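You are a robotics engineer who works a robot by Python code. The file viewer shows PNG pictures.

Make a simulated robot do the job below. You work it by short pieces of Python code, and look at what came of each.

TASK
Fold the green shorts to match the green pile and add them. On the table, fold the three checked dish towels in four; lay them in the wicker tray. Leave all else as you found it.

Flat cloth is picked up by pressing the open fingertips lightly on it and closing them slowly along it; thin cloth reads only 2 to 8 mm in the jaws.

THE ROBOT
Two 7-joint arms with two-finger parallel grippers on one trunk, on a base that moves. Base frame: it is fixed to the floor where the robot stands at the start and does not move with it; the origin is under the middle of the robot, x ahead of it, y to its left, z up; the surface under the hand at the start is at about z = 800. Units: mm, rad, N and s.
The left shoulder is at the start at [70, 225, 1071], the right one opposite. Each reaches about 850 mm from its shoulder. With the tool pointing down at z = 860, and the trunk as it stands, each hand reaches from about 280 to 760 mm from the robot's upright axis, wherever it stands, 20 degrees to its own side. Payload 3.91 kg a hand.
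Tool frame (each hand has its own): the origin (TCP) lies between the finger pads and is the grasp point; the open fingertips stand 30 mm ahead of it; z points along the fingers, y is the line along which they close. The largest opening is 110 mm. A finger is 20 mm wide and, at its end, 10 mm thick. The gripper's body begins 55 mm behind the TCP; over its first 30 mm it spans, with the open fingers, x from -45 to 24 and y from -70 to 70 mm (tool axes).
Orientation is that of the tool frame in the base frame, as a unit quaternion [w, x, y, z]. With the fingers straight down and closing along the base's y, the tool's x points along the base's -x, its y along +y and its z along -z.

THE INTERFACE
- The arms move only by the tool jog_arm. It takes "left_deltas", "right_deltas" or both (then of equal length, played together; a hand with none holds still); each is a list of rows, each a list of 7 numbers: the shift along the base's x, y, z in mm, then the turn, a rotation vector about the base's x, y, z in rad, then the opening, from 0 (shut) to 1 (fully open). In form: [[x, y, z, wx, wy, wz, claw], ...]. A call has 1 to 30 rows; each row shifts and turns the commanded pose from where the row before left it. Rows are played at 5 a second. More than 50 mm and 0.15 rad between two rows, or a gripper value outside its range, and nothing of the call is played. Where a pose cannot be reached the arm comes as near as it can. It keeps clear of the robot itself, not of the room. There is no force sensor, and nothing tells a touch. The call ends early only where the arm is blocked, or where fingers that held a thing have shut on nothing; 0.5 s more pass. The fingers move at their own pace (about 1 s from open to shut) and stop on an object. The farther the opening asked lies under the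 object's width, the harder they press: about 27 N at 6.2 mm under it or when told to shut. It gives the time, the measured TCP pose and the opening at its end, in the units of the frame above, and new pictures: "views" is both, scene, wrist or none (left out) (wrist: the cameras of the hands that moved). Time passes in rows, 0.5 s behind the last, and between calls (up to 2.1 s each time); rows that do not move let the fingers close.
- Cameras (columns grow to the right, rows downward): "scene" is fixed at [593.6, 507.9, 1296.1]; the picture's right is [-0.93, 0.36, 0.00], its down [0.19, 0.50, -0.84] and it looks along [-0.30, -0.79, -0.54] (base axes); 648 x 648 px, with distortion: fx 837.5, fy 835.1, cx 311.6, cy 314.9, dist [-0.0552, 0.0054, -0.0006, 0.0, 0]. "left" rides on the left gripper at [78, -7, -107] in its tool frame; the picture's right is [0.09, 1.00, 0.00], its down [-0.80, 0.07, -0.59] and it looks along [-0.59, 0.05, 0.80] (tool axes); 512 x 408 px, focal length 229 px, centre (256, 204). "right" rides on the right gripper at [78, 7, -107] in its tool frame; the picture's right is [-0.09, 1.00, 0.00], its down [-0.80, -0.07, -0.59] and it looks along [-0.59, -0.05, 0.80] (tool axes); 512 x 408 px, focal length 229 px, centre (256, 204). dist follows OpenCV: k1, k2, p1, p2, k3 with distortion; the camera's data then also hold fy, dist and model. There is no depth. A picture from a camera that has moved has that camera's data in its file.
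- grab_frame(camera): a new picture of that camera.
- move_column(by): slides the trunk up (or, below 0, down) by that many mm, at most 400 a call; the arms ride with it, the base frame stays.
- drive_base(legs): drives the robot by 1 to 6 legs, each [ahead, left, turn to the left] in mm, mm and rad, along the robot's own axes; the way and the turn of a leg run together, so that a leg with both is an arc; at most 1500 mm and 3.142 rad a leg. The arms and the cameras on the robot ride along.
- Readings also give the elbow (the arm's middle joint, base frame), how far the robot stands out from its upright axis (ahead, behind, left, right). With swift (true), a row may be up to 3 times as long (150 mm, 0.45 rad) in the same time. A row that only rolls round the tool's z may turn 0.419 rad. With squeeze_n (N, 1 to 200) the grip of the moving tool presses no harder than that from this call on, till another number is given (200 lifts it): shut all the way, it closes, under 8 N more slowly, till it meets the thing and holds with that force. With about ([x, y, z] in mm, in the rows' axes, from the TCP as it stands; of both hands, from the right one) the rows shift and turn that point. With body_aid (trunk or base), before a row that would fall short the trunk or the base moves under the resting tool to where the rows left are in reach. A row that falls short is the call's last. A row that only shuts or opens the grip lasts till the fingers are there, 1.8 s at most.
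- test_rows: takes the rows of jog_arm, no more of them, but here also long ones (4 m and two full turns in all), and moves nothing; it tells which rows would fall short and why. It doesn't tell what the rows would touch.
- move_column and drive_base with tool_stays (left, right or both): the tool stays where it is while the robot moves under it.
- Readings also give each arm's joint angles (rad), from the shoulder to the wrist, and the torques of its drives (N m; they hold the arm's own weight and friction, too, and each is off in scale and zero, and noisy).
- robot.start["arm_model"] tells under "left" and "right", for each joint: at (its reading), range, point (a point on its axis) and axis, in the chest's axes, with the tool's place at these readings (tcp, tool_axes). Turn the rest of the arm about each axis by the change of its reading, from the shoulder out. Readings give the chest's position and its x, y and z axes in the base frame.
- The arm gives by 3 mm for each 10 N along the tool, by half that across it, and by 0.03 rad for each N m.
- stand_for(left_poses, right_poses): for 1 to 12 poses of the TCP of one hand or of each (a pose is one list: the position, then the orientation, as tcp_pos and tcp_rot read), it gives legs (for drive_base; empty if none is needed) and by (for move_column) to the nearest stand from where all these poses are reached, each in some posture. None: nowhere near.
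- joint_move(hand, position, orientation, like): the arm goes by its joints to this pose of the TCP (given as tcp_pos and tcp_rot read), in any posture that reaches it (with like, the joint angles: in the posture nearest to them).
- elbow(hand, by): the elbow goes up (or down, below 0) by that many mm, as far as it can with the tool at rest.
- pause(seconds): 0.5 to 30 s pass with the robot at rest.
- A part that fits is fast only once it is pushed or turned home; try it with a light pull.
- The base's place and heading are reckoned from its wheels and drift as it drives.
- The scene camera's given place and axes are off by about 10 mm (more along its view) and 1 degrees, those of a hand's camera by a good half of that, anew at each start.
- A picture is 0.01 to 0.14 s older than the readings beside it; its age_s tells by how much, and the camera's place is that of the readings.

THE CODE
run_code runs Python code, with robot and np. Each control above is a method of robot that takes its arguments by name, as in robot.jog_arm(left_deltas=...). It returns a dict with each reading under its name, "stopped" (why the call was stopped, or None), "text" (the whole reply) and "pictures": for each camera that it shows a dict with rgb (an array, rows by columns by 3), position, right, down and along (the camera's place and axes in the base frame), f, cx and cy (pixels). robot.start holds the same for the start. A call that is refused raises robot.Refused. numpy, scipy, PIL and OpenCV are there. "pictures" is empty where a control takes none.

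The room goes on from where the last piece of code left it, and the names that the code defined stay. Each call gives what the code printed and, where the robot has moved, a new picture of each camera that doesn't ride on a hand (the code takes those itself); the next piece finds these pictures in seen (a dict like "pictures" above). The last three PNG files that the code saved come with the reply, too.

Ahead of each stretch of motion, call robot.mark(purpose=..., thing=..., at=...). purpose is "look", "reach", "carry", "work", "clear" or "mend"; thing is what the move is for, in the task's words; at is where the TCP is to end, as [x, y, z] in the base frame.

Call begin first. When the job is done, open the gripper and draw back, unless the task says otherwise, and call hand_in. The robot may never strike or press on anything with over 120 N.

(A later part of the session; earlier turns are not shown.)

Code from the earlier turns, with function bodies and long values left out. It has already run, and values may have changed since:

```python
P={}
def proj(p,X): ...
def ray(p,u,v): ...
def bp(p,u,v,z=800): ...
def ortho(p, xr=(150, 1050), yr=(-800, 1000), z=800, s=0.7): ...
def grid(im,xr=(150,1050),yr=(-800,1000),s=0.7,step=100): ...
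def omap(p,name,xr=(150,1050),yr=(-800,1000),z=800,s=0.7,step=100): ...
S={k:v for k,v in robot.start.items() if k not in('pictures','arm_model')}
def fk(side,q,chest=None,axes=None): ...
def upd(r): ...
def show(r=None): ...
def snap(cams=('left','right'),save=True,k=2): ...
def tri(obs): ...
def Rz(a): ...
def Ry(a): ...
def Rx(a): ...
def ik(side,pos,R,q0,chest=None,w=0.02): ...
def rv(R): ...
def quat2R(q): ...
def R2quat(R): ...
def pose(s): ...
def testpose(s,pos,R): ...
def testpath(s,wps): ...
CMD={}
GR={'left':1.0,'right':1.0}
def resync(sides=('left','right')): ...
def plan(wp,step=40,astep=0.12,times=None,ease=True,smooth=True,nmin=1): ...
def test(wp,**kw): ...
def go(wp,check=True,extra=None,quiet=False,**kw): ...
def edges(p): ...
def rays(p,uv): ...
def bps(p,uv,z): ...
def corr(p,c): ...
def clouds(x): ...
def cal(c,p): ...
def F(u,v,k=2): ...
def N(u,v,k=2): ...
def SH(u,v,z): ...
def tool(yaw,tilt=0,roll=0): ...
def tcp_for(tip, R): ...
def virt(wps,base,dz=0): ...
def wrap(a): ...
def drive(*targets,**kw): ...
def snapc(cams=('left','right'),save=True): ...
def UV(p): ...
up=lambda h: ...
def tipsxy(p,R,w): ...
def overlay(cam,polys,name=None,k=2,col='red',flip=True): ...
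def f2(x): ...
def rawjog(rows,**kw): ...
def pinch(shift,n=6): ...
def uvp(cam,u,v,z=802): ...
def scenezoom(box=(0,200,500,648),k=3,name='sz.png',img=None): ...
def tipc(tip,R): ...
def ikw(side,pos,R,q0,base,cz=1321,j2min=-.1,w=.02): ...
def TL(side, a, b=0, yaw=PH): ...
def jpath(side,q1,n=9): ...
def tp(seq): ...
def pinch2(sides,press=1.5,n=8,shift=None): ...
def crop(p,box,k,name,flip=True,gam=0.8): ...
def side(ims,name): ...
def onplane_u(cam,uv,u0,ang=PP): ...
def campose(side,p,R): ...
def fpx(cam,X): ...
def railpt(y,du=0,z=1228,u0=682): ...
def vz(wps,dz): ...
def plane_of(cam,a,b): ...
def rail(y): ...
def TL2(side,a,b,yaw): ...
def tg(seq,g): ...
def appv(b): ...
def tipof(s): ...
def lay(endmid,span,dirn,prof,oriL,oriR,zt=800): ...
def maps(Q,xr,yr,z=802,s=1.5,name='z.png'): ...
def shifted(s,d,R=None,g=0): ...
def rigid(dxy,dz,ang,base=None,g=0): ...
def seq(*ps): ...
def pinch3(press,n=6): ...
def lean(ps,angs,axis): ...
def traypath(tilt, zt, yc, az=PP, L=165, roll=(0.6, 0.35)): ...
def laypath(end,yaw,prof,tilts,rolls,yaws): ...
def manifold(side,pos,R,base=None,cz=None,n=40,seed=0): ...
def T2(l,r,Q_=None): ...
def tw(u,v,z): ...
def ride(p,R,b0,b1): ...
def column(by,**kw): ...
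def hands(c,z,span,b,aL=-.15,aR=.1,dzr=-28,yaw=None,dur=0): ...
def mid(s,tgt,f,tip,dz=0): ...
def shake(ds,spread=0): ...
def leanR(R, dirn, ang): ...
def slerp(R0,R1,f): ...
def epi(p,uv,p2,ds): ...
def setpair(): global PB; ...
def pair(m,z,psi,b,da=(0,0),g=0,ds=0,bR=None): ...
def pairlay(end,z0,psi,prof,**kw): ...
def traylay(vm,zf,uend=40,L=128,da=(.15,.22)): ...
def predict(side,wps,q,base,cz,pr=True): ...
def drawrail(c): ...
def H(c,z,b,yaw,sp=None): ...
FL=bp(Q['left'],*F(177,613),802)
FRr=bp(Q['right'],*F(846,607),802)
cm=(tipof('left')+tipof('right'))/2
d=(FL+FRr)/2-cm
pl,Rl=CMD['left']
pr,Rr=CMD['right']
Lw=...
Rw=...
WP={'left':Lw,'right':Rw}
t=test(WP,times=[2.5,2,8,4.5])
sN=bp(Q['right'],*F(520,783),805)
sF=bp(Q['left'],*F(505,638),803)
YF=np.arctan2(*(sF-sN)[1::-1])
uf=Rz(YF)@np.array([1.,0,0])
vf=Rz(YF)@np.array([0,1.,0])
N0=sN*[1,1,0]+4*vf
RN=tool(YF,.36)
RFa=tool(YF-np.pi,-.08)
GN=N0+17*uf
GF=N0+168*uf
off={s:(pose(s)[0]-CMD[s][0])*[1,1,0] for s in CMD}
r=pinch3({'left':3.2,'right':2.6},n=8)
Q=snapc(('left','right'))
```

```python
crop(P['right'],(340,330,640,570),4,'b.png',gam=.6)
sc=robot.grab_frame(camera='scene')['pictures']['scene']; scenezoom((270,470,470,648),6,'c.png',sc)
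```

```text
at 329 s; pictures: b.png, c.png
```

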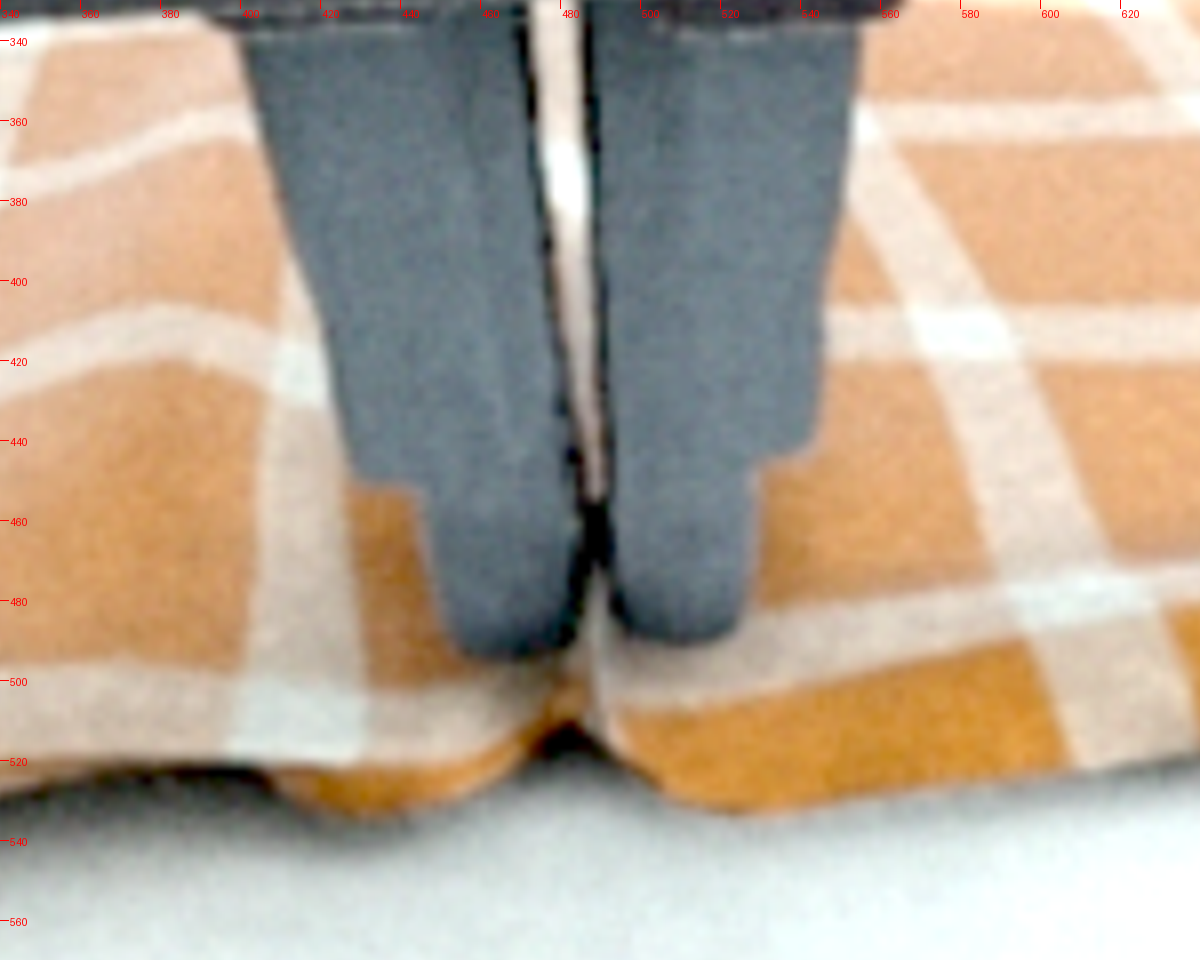

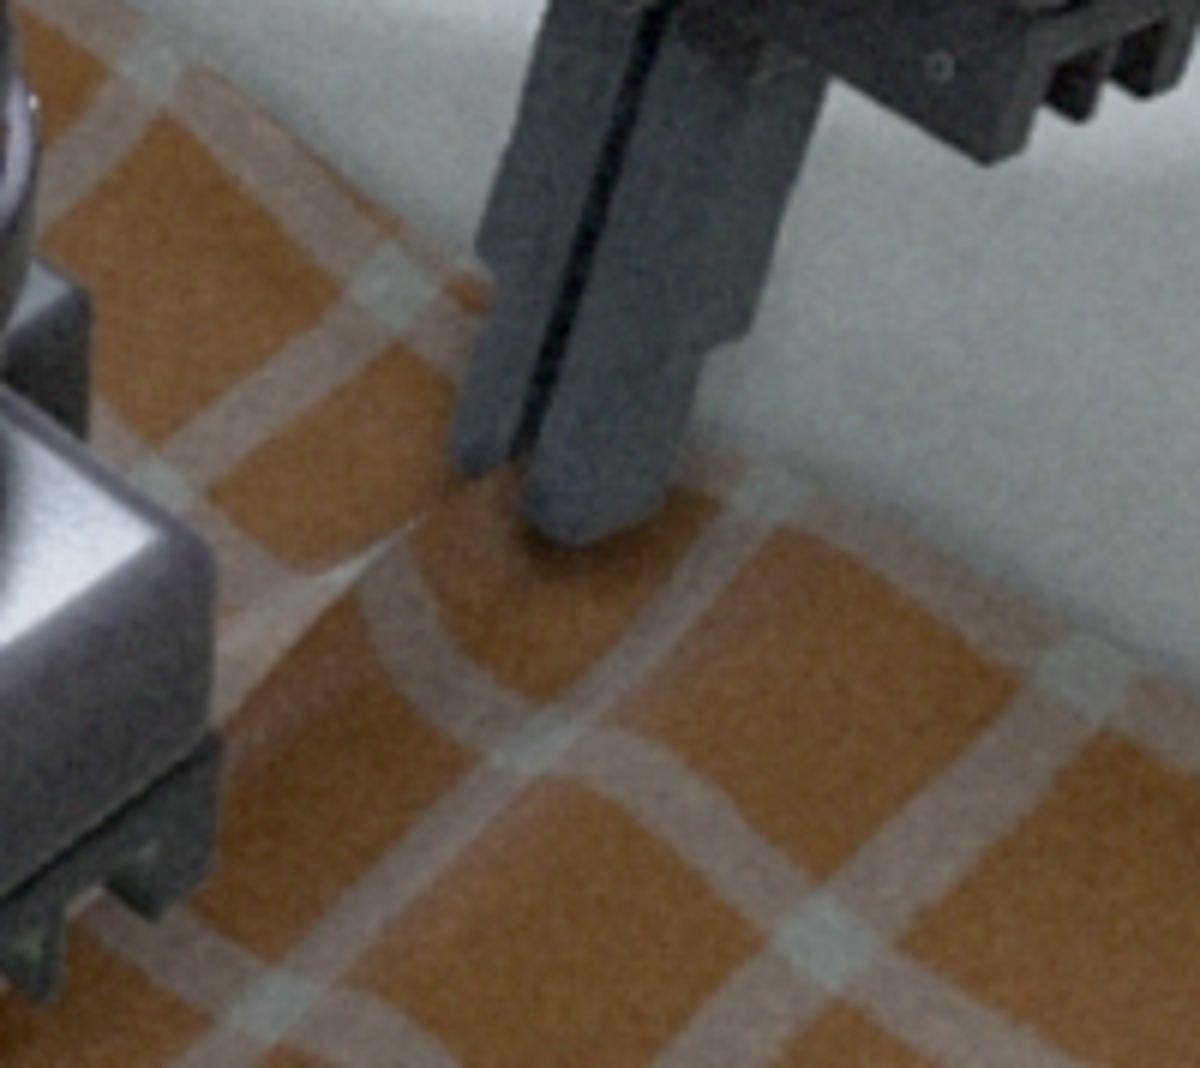

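```python
robot.mark(purpose='mend',thing='orange checked dish towel',at=[float(x) for x in CMD['right'][0]])
rawjog({'right':[[0,0,6.5,0,0,0,.1],[0,0,0,0,0,0,.33],[0,0,0,0,0,0,.33]]})
Q=snapc(('right',),save=False); crop(P['right'],(340,330,640,570),3,'a.png',gam=.6)
gs=np.linspace(.33,0,7)[1:].tolist()+[0,0]
r=rawjog({'right':[[0,0,-8.2,0,0,0,.33]]+[[0,0,0,0,0,0,g] for g in gs]})
if r['stopped']: rawjog({'right':[[0,0,-2.0,0,0,0,0],[0,0,0,0,0,0,0]]})
Q=snapc(('right',),save=False); crop(P['right'],(340,330,640,570),3,'b.png',gam=.6)
sc=robot.grab_frame(camera='scene')['pictures']['scene']; scenezoom((270,470,470,648),5,'c.png',sc)
```

```text
right at [391.7  90.1 838.5] err [-0.5  0.  -0.2] w 36.0 stopped None
right at [391.8  90.8 833.9] err [-0.4  0.7  3.4] w 4.2 stopped None
at 338 s; pictures: scene, a.png, b.png, c.png
```

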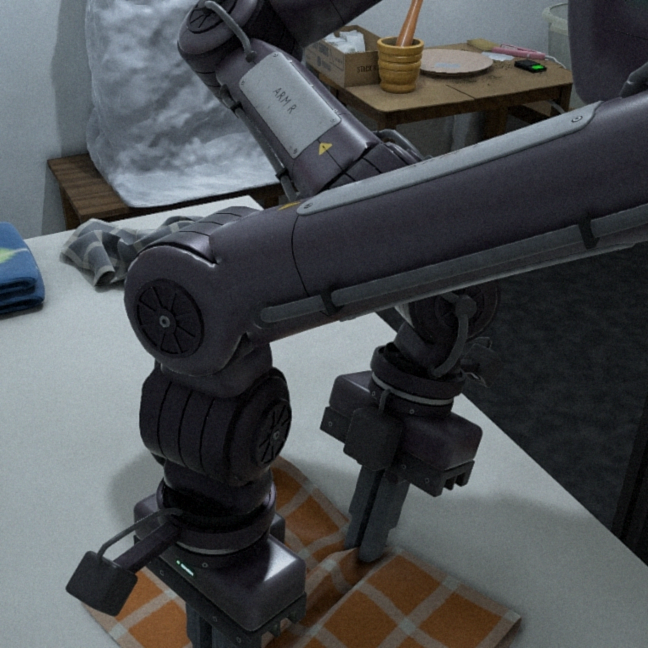

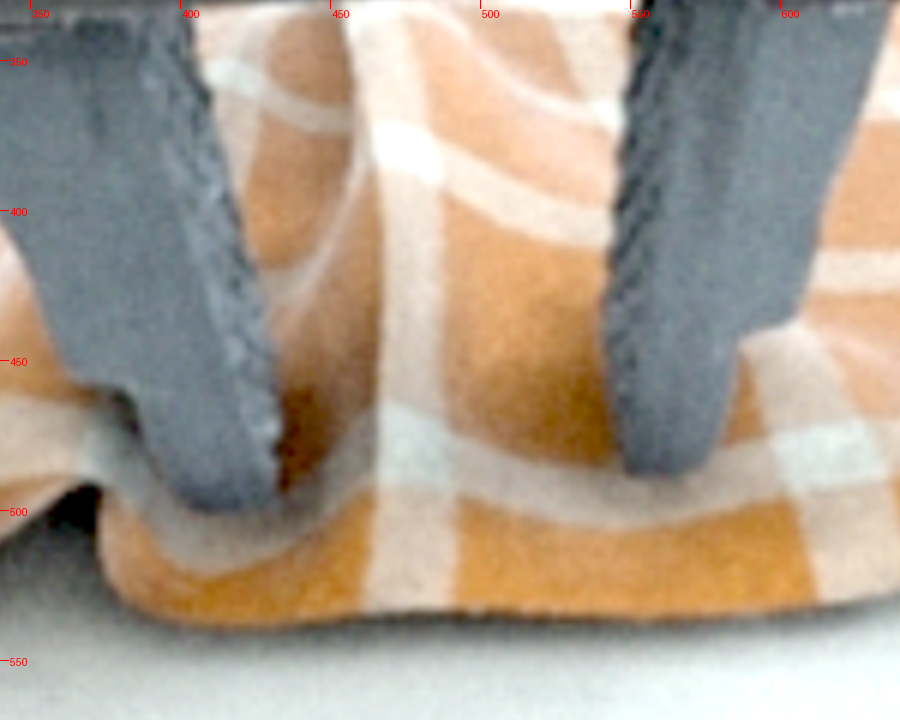

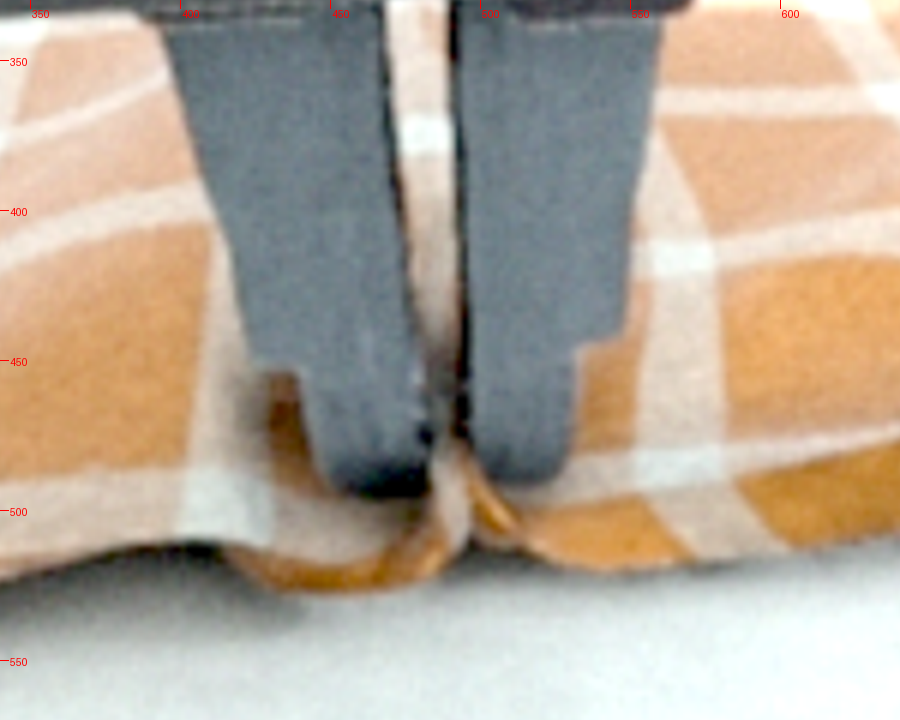

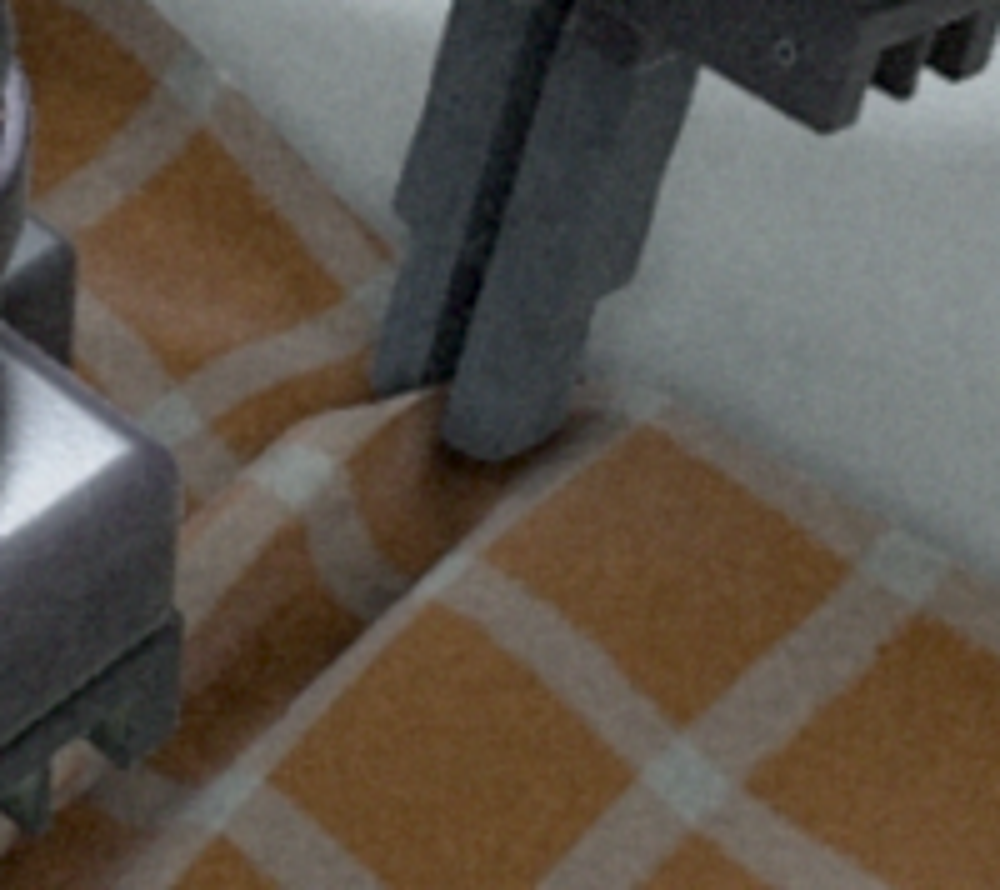

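```python
for s in CMD: CMD[s]=(np.r_[CMD[s][0][:2],CMD[s][0][2]],CMD[s][1])
setpair(); PB['dz']=2.0
m0=PB['mid']; END=(425,135); PS=1.3
A1=[pair(m0+[3,-2,0],870,PB['psi']+.03,0),pair(m0+[35,-18,0],952,PB['psi']+.3,.1)]
A2=pairlay(END,800,PS,[(132,155,.3)])
robot.mark(purpose='work',thing='orange checked dish towel',at=[float(x) for x in pairlay(END,800,PS,[(-24,14,.5)])[0]['left'][0]])
go(seq(*A1,A2[0]),step=28,astep=.1); Q=snapc(('left','right','scene'))
```

```text
0.45848103714349137 150.5379979620712 [469.155 128.06  801.899] -1.0260858571214158
left 13 rows; at [563.1 172.3 983.4] err [-0.1 -0.1 -1.2] rot [-0.002 -0.001  0.   ] w 10.5 q [1.623, 0.243, -1.78, 1.436, -1.189, -0.173, 0.668]
right 13 rows; at [520.8  18.2 980.2] err [-0.4 -1.  -0.6] rot [ 0.007 -0.003  0.001] w 3.2 q [1.614, 0.906, -1.834, 2.089, -1.0, -0.415, 1.552]
at 341 s; pictures: scene, left.png, right.png, scene.png
```

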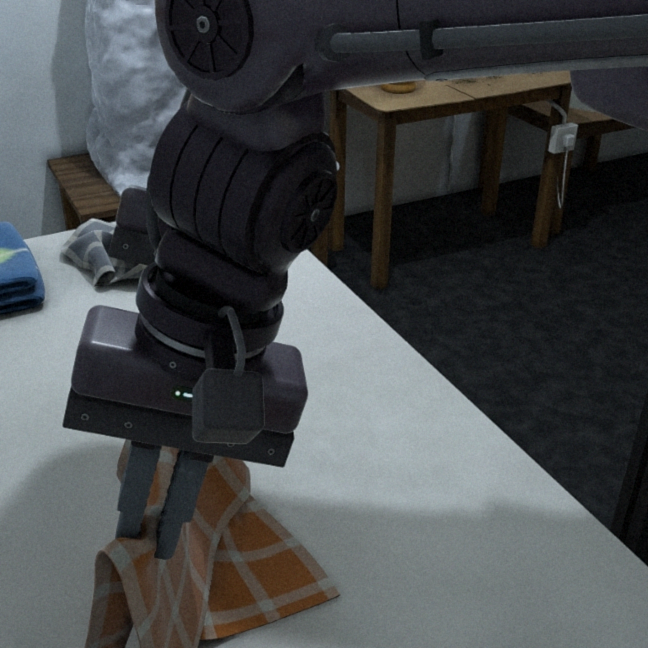

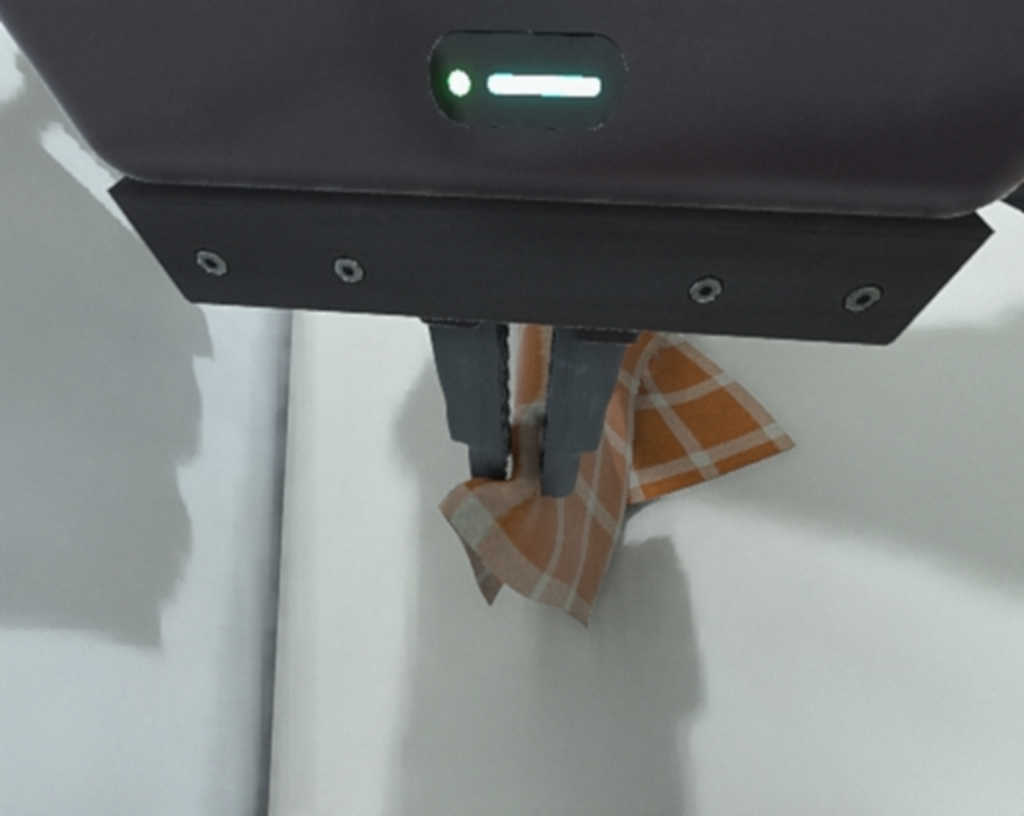

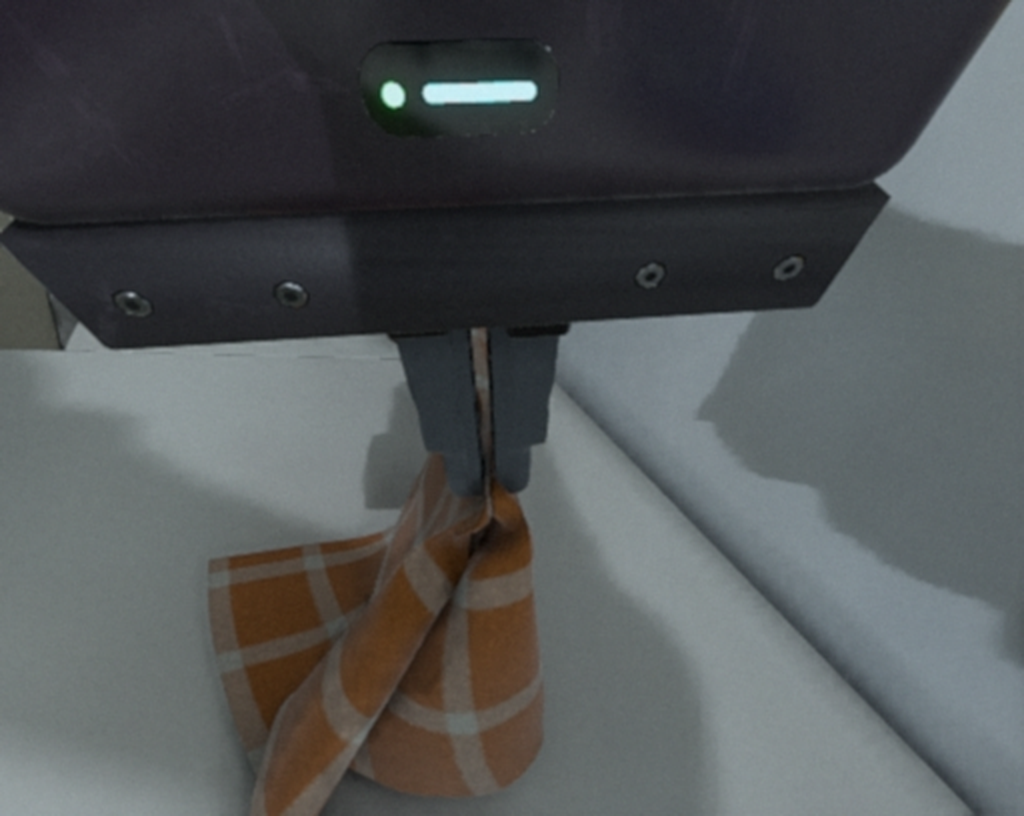

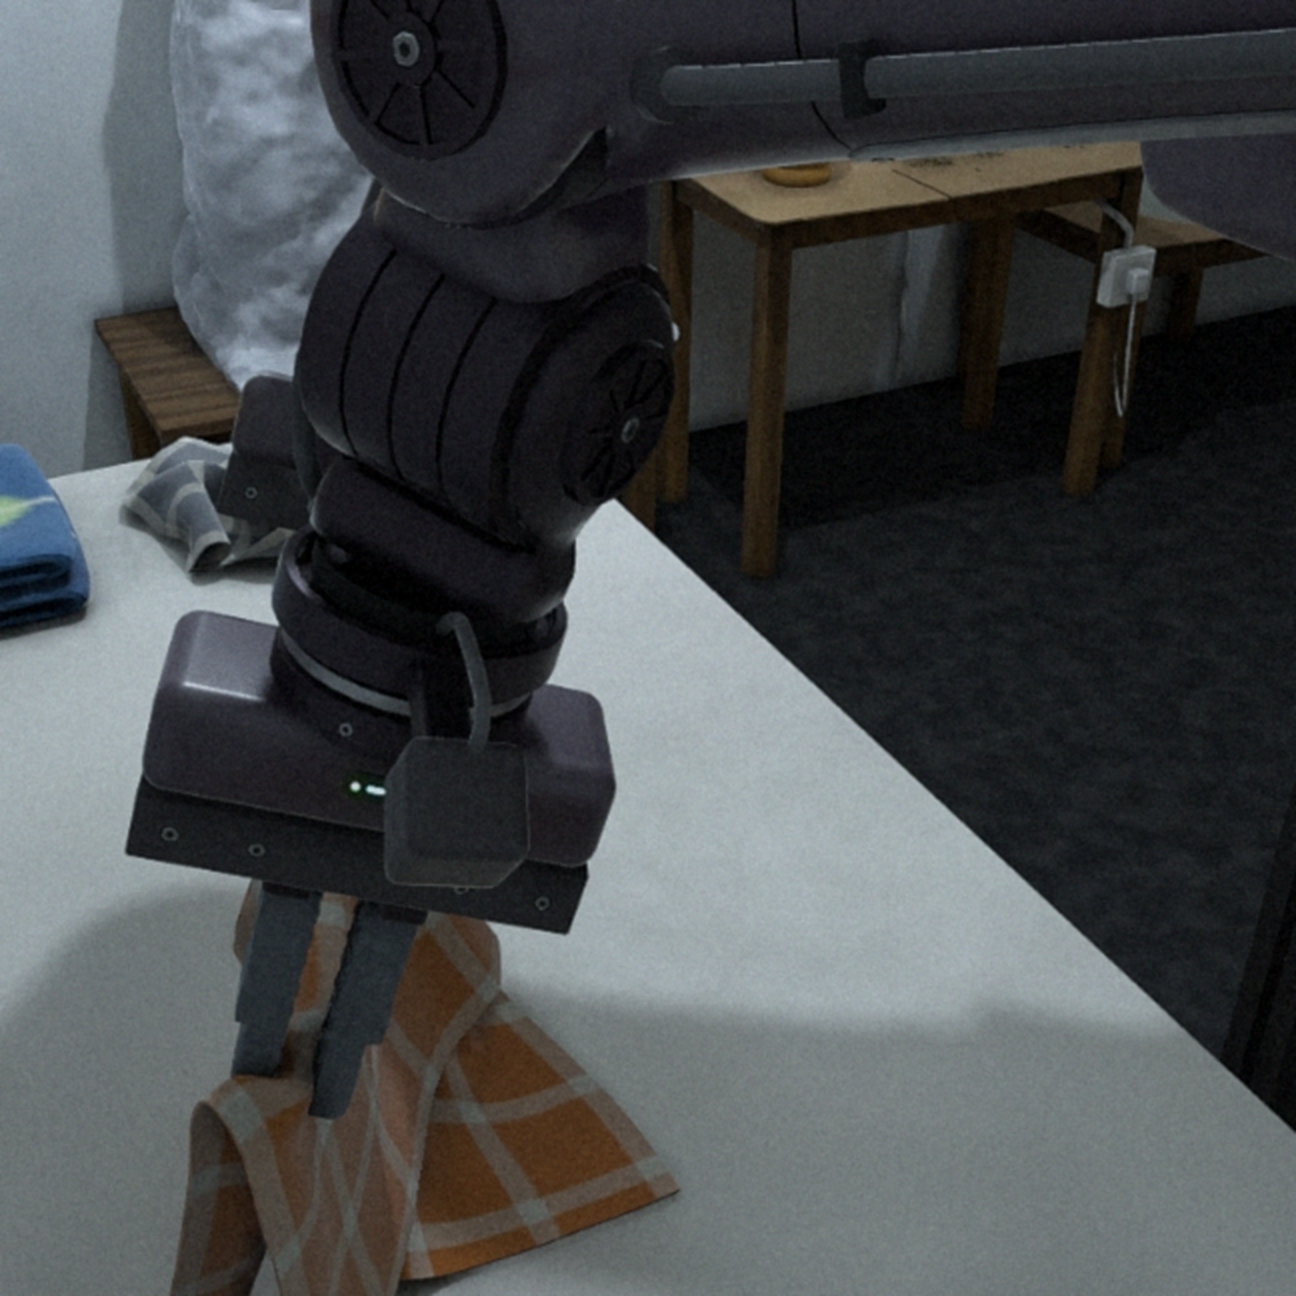

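```python
K=bp(Q['left'],*F(794,445),801.5); print(K,bp(Q['right'],*F(210,560),801.5),bp(Q['scene'],340,595,801.5))
e1=bp(Q['left'],*F(720,378),801.5)-K; e2=bp(Q['left'],*F(700,478),801.5)-K
print('side',np.arctan2(e1[1],e1[0]),'hem',np.arctan2(e2[1],e2[0]))
print(tipof('left'),tipof('right'))
maps(Q,(380,680),(-60,280),z=802,s=2)
```

```text
[435.415 126.341 801.5  ] [433.924 125.47  801.5  ] [434.185 120.939 801.5  ]
side -1.2886092563345524 hem 0.06647525841734958
[572.324 172.216 956.   ] [532.055  27.164 954.   ]
at 341 s; pictures: none, as the robot has not moved
```

```python
pl,Rl=CMD['left']
RK=tool(.15,.2); GK=np.array([447,116,0.])
Lw=[(pl,Rl,.28),(pl+np.array([-10,25,25]),slerp(Rl,RK,.12),.3),(tcp_for((470,190,925),slerp(Rl,RK,.65)),slerp(Rl,RK,.65),.28),(tcp_for(GK+[0,8,850],RK),RK,.28)]
t=test({'left':Lw},times=[2,2,8,5.5]); print(t)
if 'every row' in t:
    robot.mark(purpose='mend',thing='orange checked dish towel',at=[float(x) for x in tcp_for(GK+up(800),RK)])
    go({'left':Lw},times=[2,2,8,5.5]); Q=snapc(('left','right'))
    maps(Q,(380,680),(-60,280),z=802,s=2)
```

```text
19 rows: every row is in reach
left 19 rows; at [450.4 125.  880.9] err [-0.4  0.4 -0.5] rot [0.001 0.005 0.001] w 31.5 q [1.389, 0.187, -1.815, 1.597, -1.241, -0.377, 2.852]
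at 346 s; pictures: scene, left.png, right.png, z.png
```

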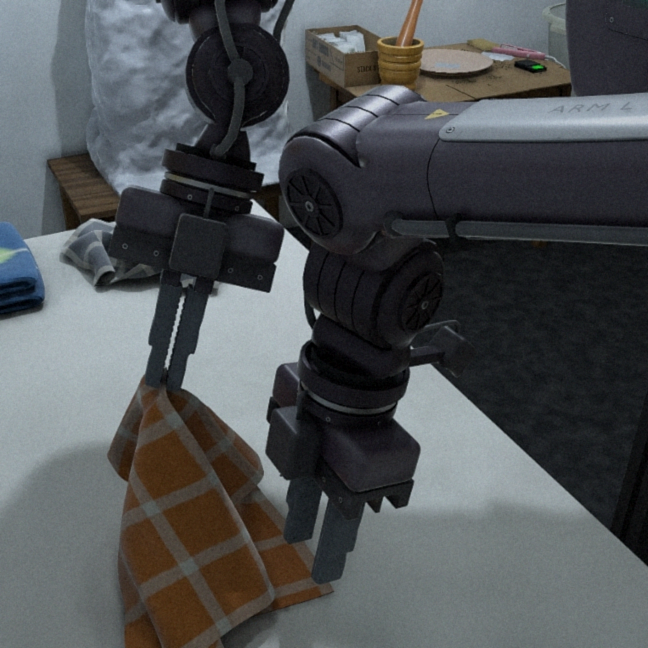

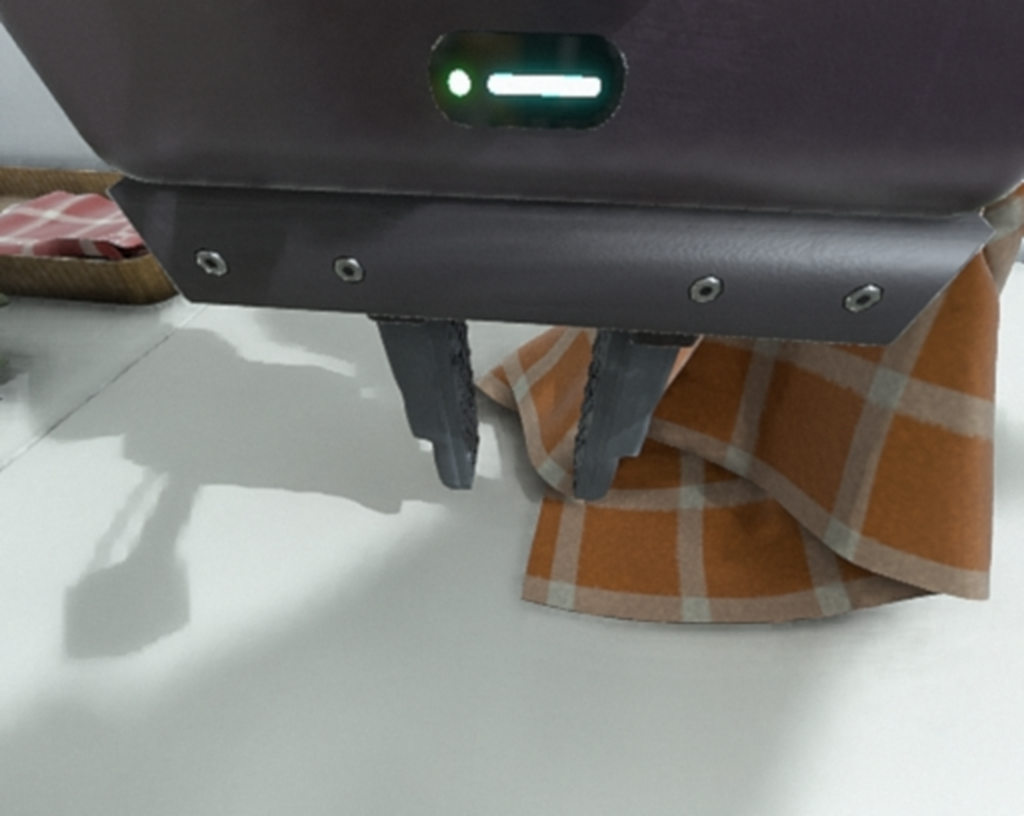

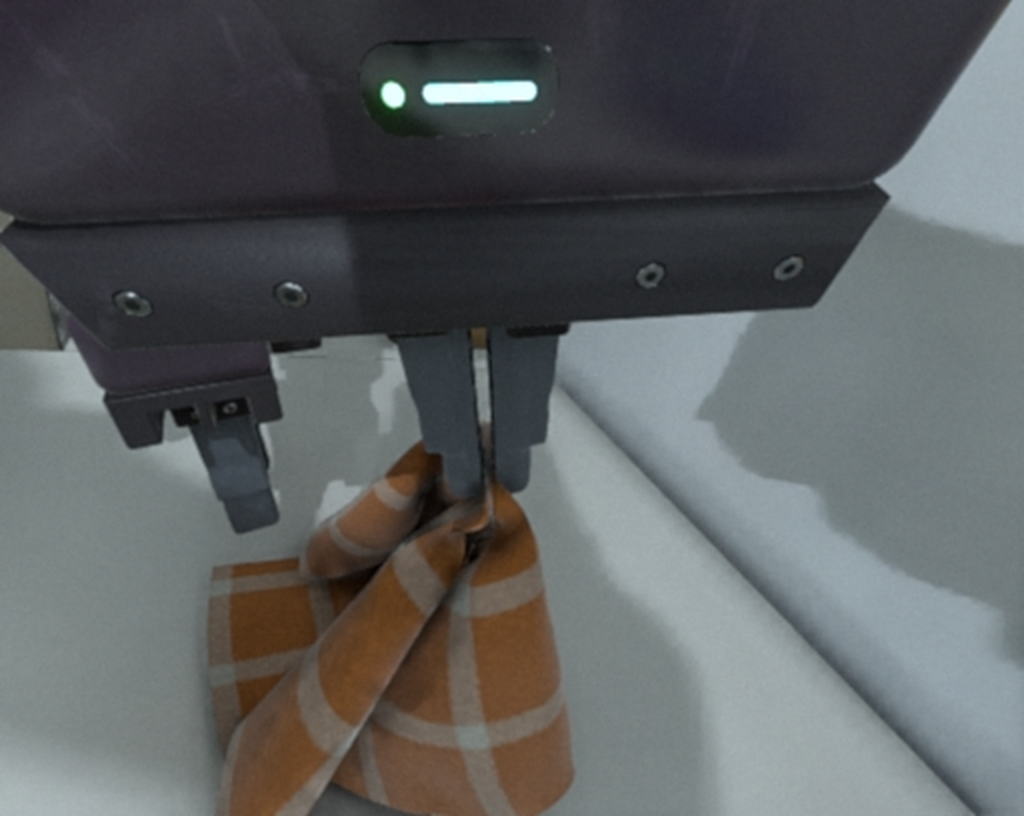

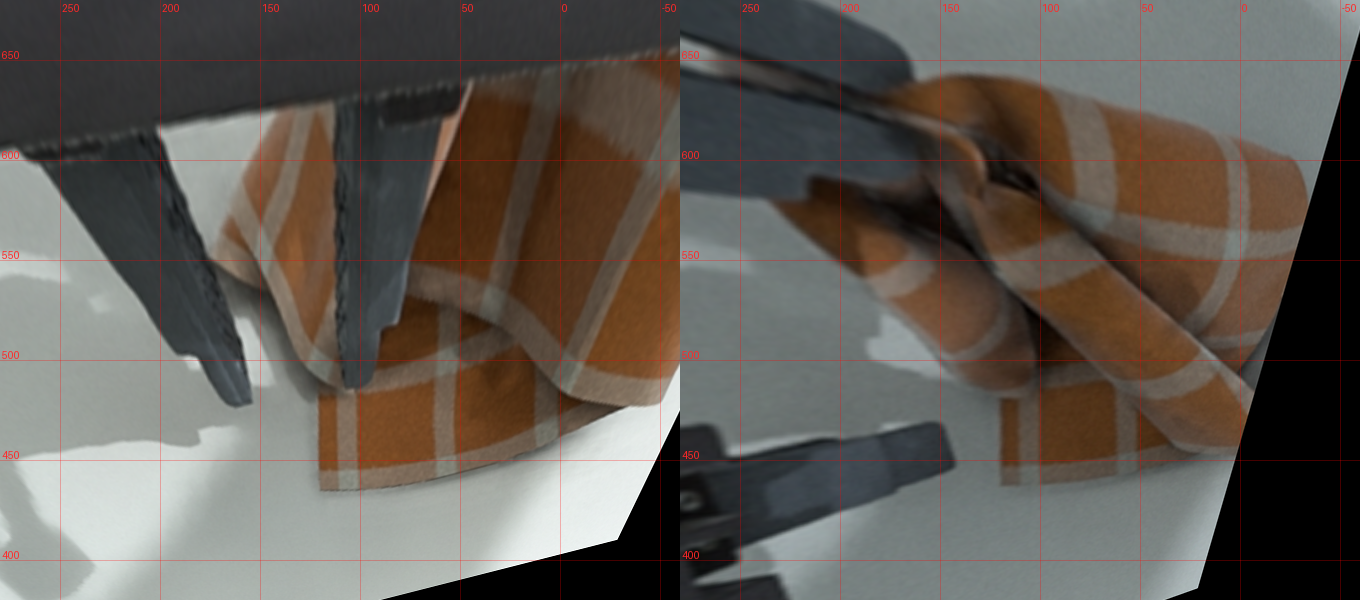

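```python
RK=tool(.08,.2); GK=np.array([442,109,0.])
go({'left':[(tcp_for(GK+up(800.8),RK),RK,.28)]},times=[3])
n=6; gs=[GR['left']]+np.linspace(GR['left'],0,n+1)[1:].tolist()+[0]
r=rawjog({'left':[list(np.array([0,-8,0])/n*(i>1)-up(2.4)*(i==0))+[0,0,0,gs[i]] for i in range(n+2)]})
if r['stopped']: rawjog({'left':[[0,0,-1.5,0,0,0,0],[0,0,0,0,0,0,0]]})
Q=snapc(('left','right'))
```

```text
left 4 rows; at [446.3 109.6 832.9] err [0.5 0.3 0.7] rot [0.003 0.006 0.007] w 31.5 q [1.304, 0.131, -1.874, 1.494, -1.134, -0.424, 2.731]
left at [446.4 102.9 832.8] err [0.6 1.6 3. ] w 2.5 stopped None
at 350 s; pictures: scene, left.png, right.png
```

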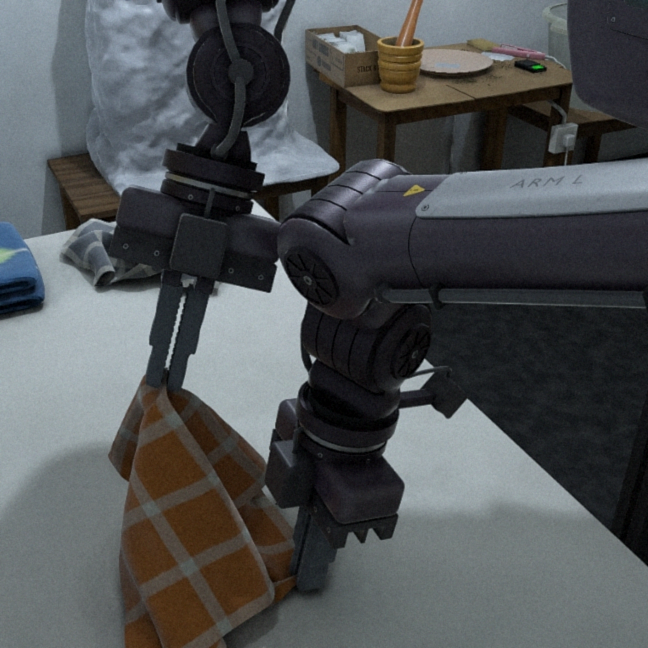

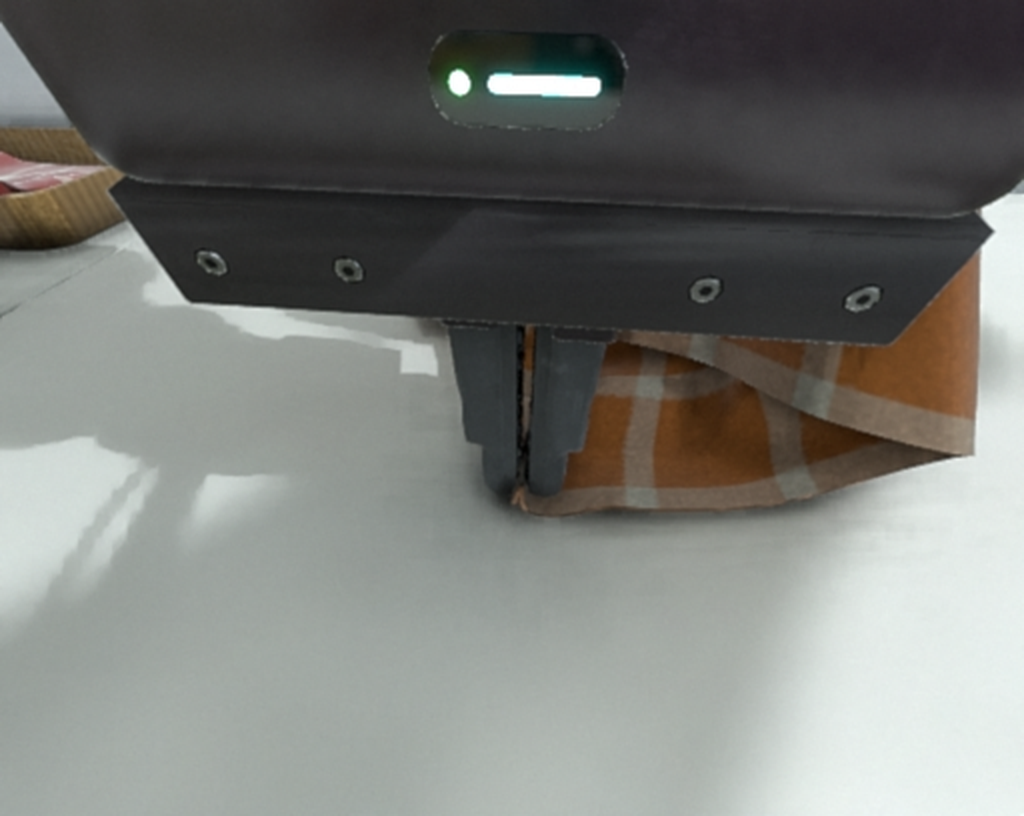

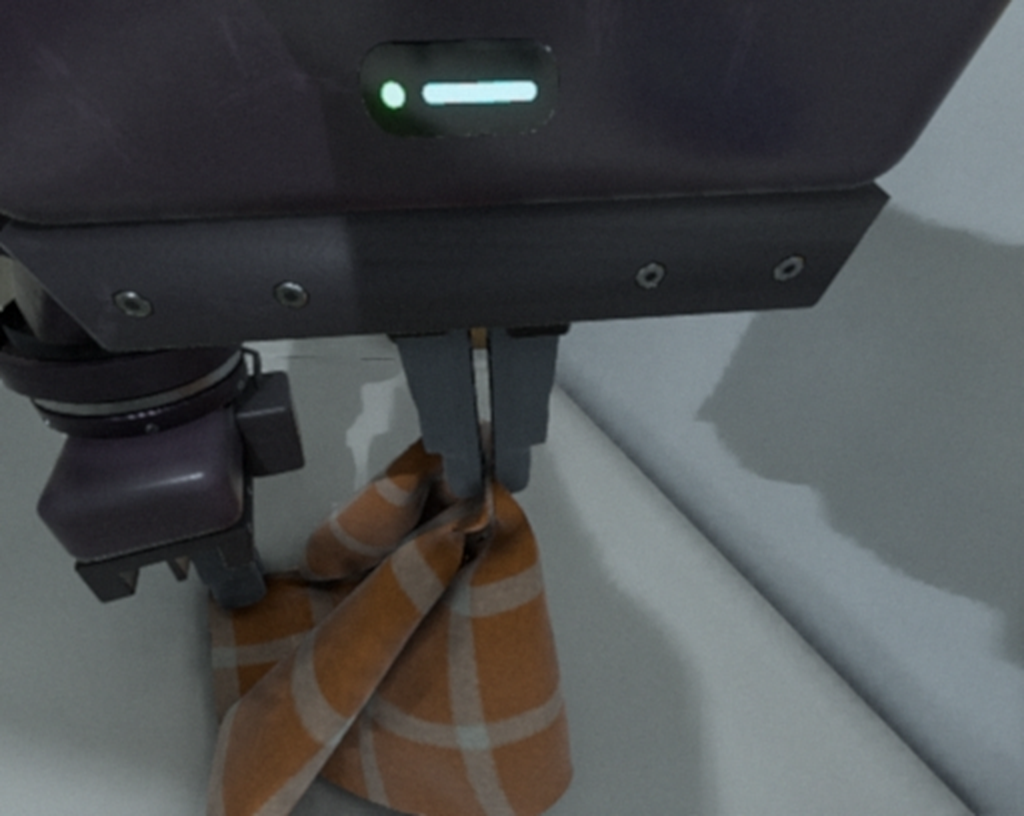

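```python
pl,Rl=CMD['left']; pr,Rr=CMD['right']
RLh=TL2('left',-.15,.9,.25); RRv=tool(1.0,1.05); DZ=150
Lw=[(pl+np.array([-3,12,45]),Rl,0),(tipc((455,160,905),slerp(Rl,RLh,.2)),slerp(Rl,RLh,.2),0),(tipc((500,175,1030),slerp(Rl,RLh,.6)),slerp(Rl,RLh,.6),0),(tipc((530,160,1325-DZ),RLh),RLh,0)]
Rw=[(pr,Rr,.3),(pr+np.array([0,-25,5]),slerp(Rr,RRv,.15),.4),(tipc((490,-40,935),slerp(Rr,RRv,.55)),slerp(Rr,RRv,.55),.45),(tipc((450,-25,1045-DZ),RRv),RRv,.45)]
WP={'left':Lw,'right':Rw}; TM=[2.5,2.5,5,5]
t=test(WP,times=TM); print(t)
if 'every row' in t:
    robot.mark(purpose='mend',thing='orange checked dish towel',at=[float(x) for x in Lw[-1][0]+up(DZ)])
    go(WP,times=TM); column(DZ); print(S['left_elbow']); Q=snapc(('left','right','scene'))
```

```text
16 rows: every row is in reach
left 16 rows; at [ 506.3  158.9 1192.4] err [-0.1  0.3 -1. ] rot [-0.005  0.     0.005] w 2.5 q [2.297, 0.34, -1.911, 2.114, -1.141, -0.374, 1.698]
right 16 rows; at [435.4 -47.5 909.8] err [-0.5 -0.6 -0.1] rot [ 0.003 -0.001 -0.001] w 49.0 q [1.096, 1.422, -2.18, 2.192, 0.394, -0.093, 0.922]
chest [24.3, 29.3, 1429.9] stopped None [('left', array([ 0.1,  0.1, -1.8])), ('right', array([ 0.2, -0.3, -1. ]))]
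[219.0, 400.0, 1619.0]
at 359 s; pictures: scene, left.png, right.png, scene.png
```

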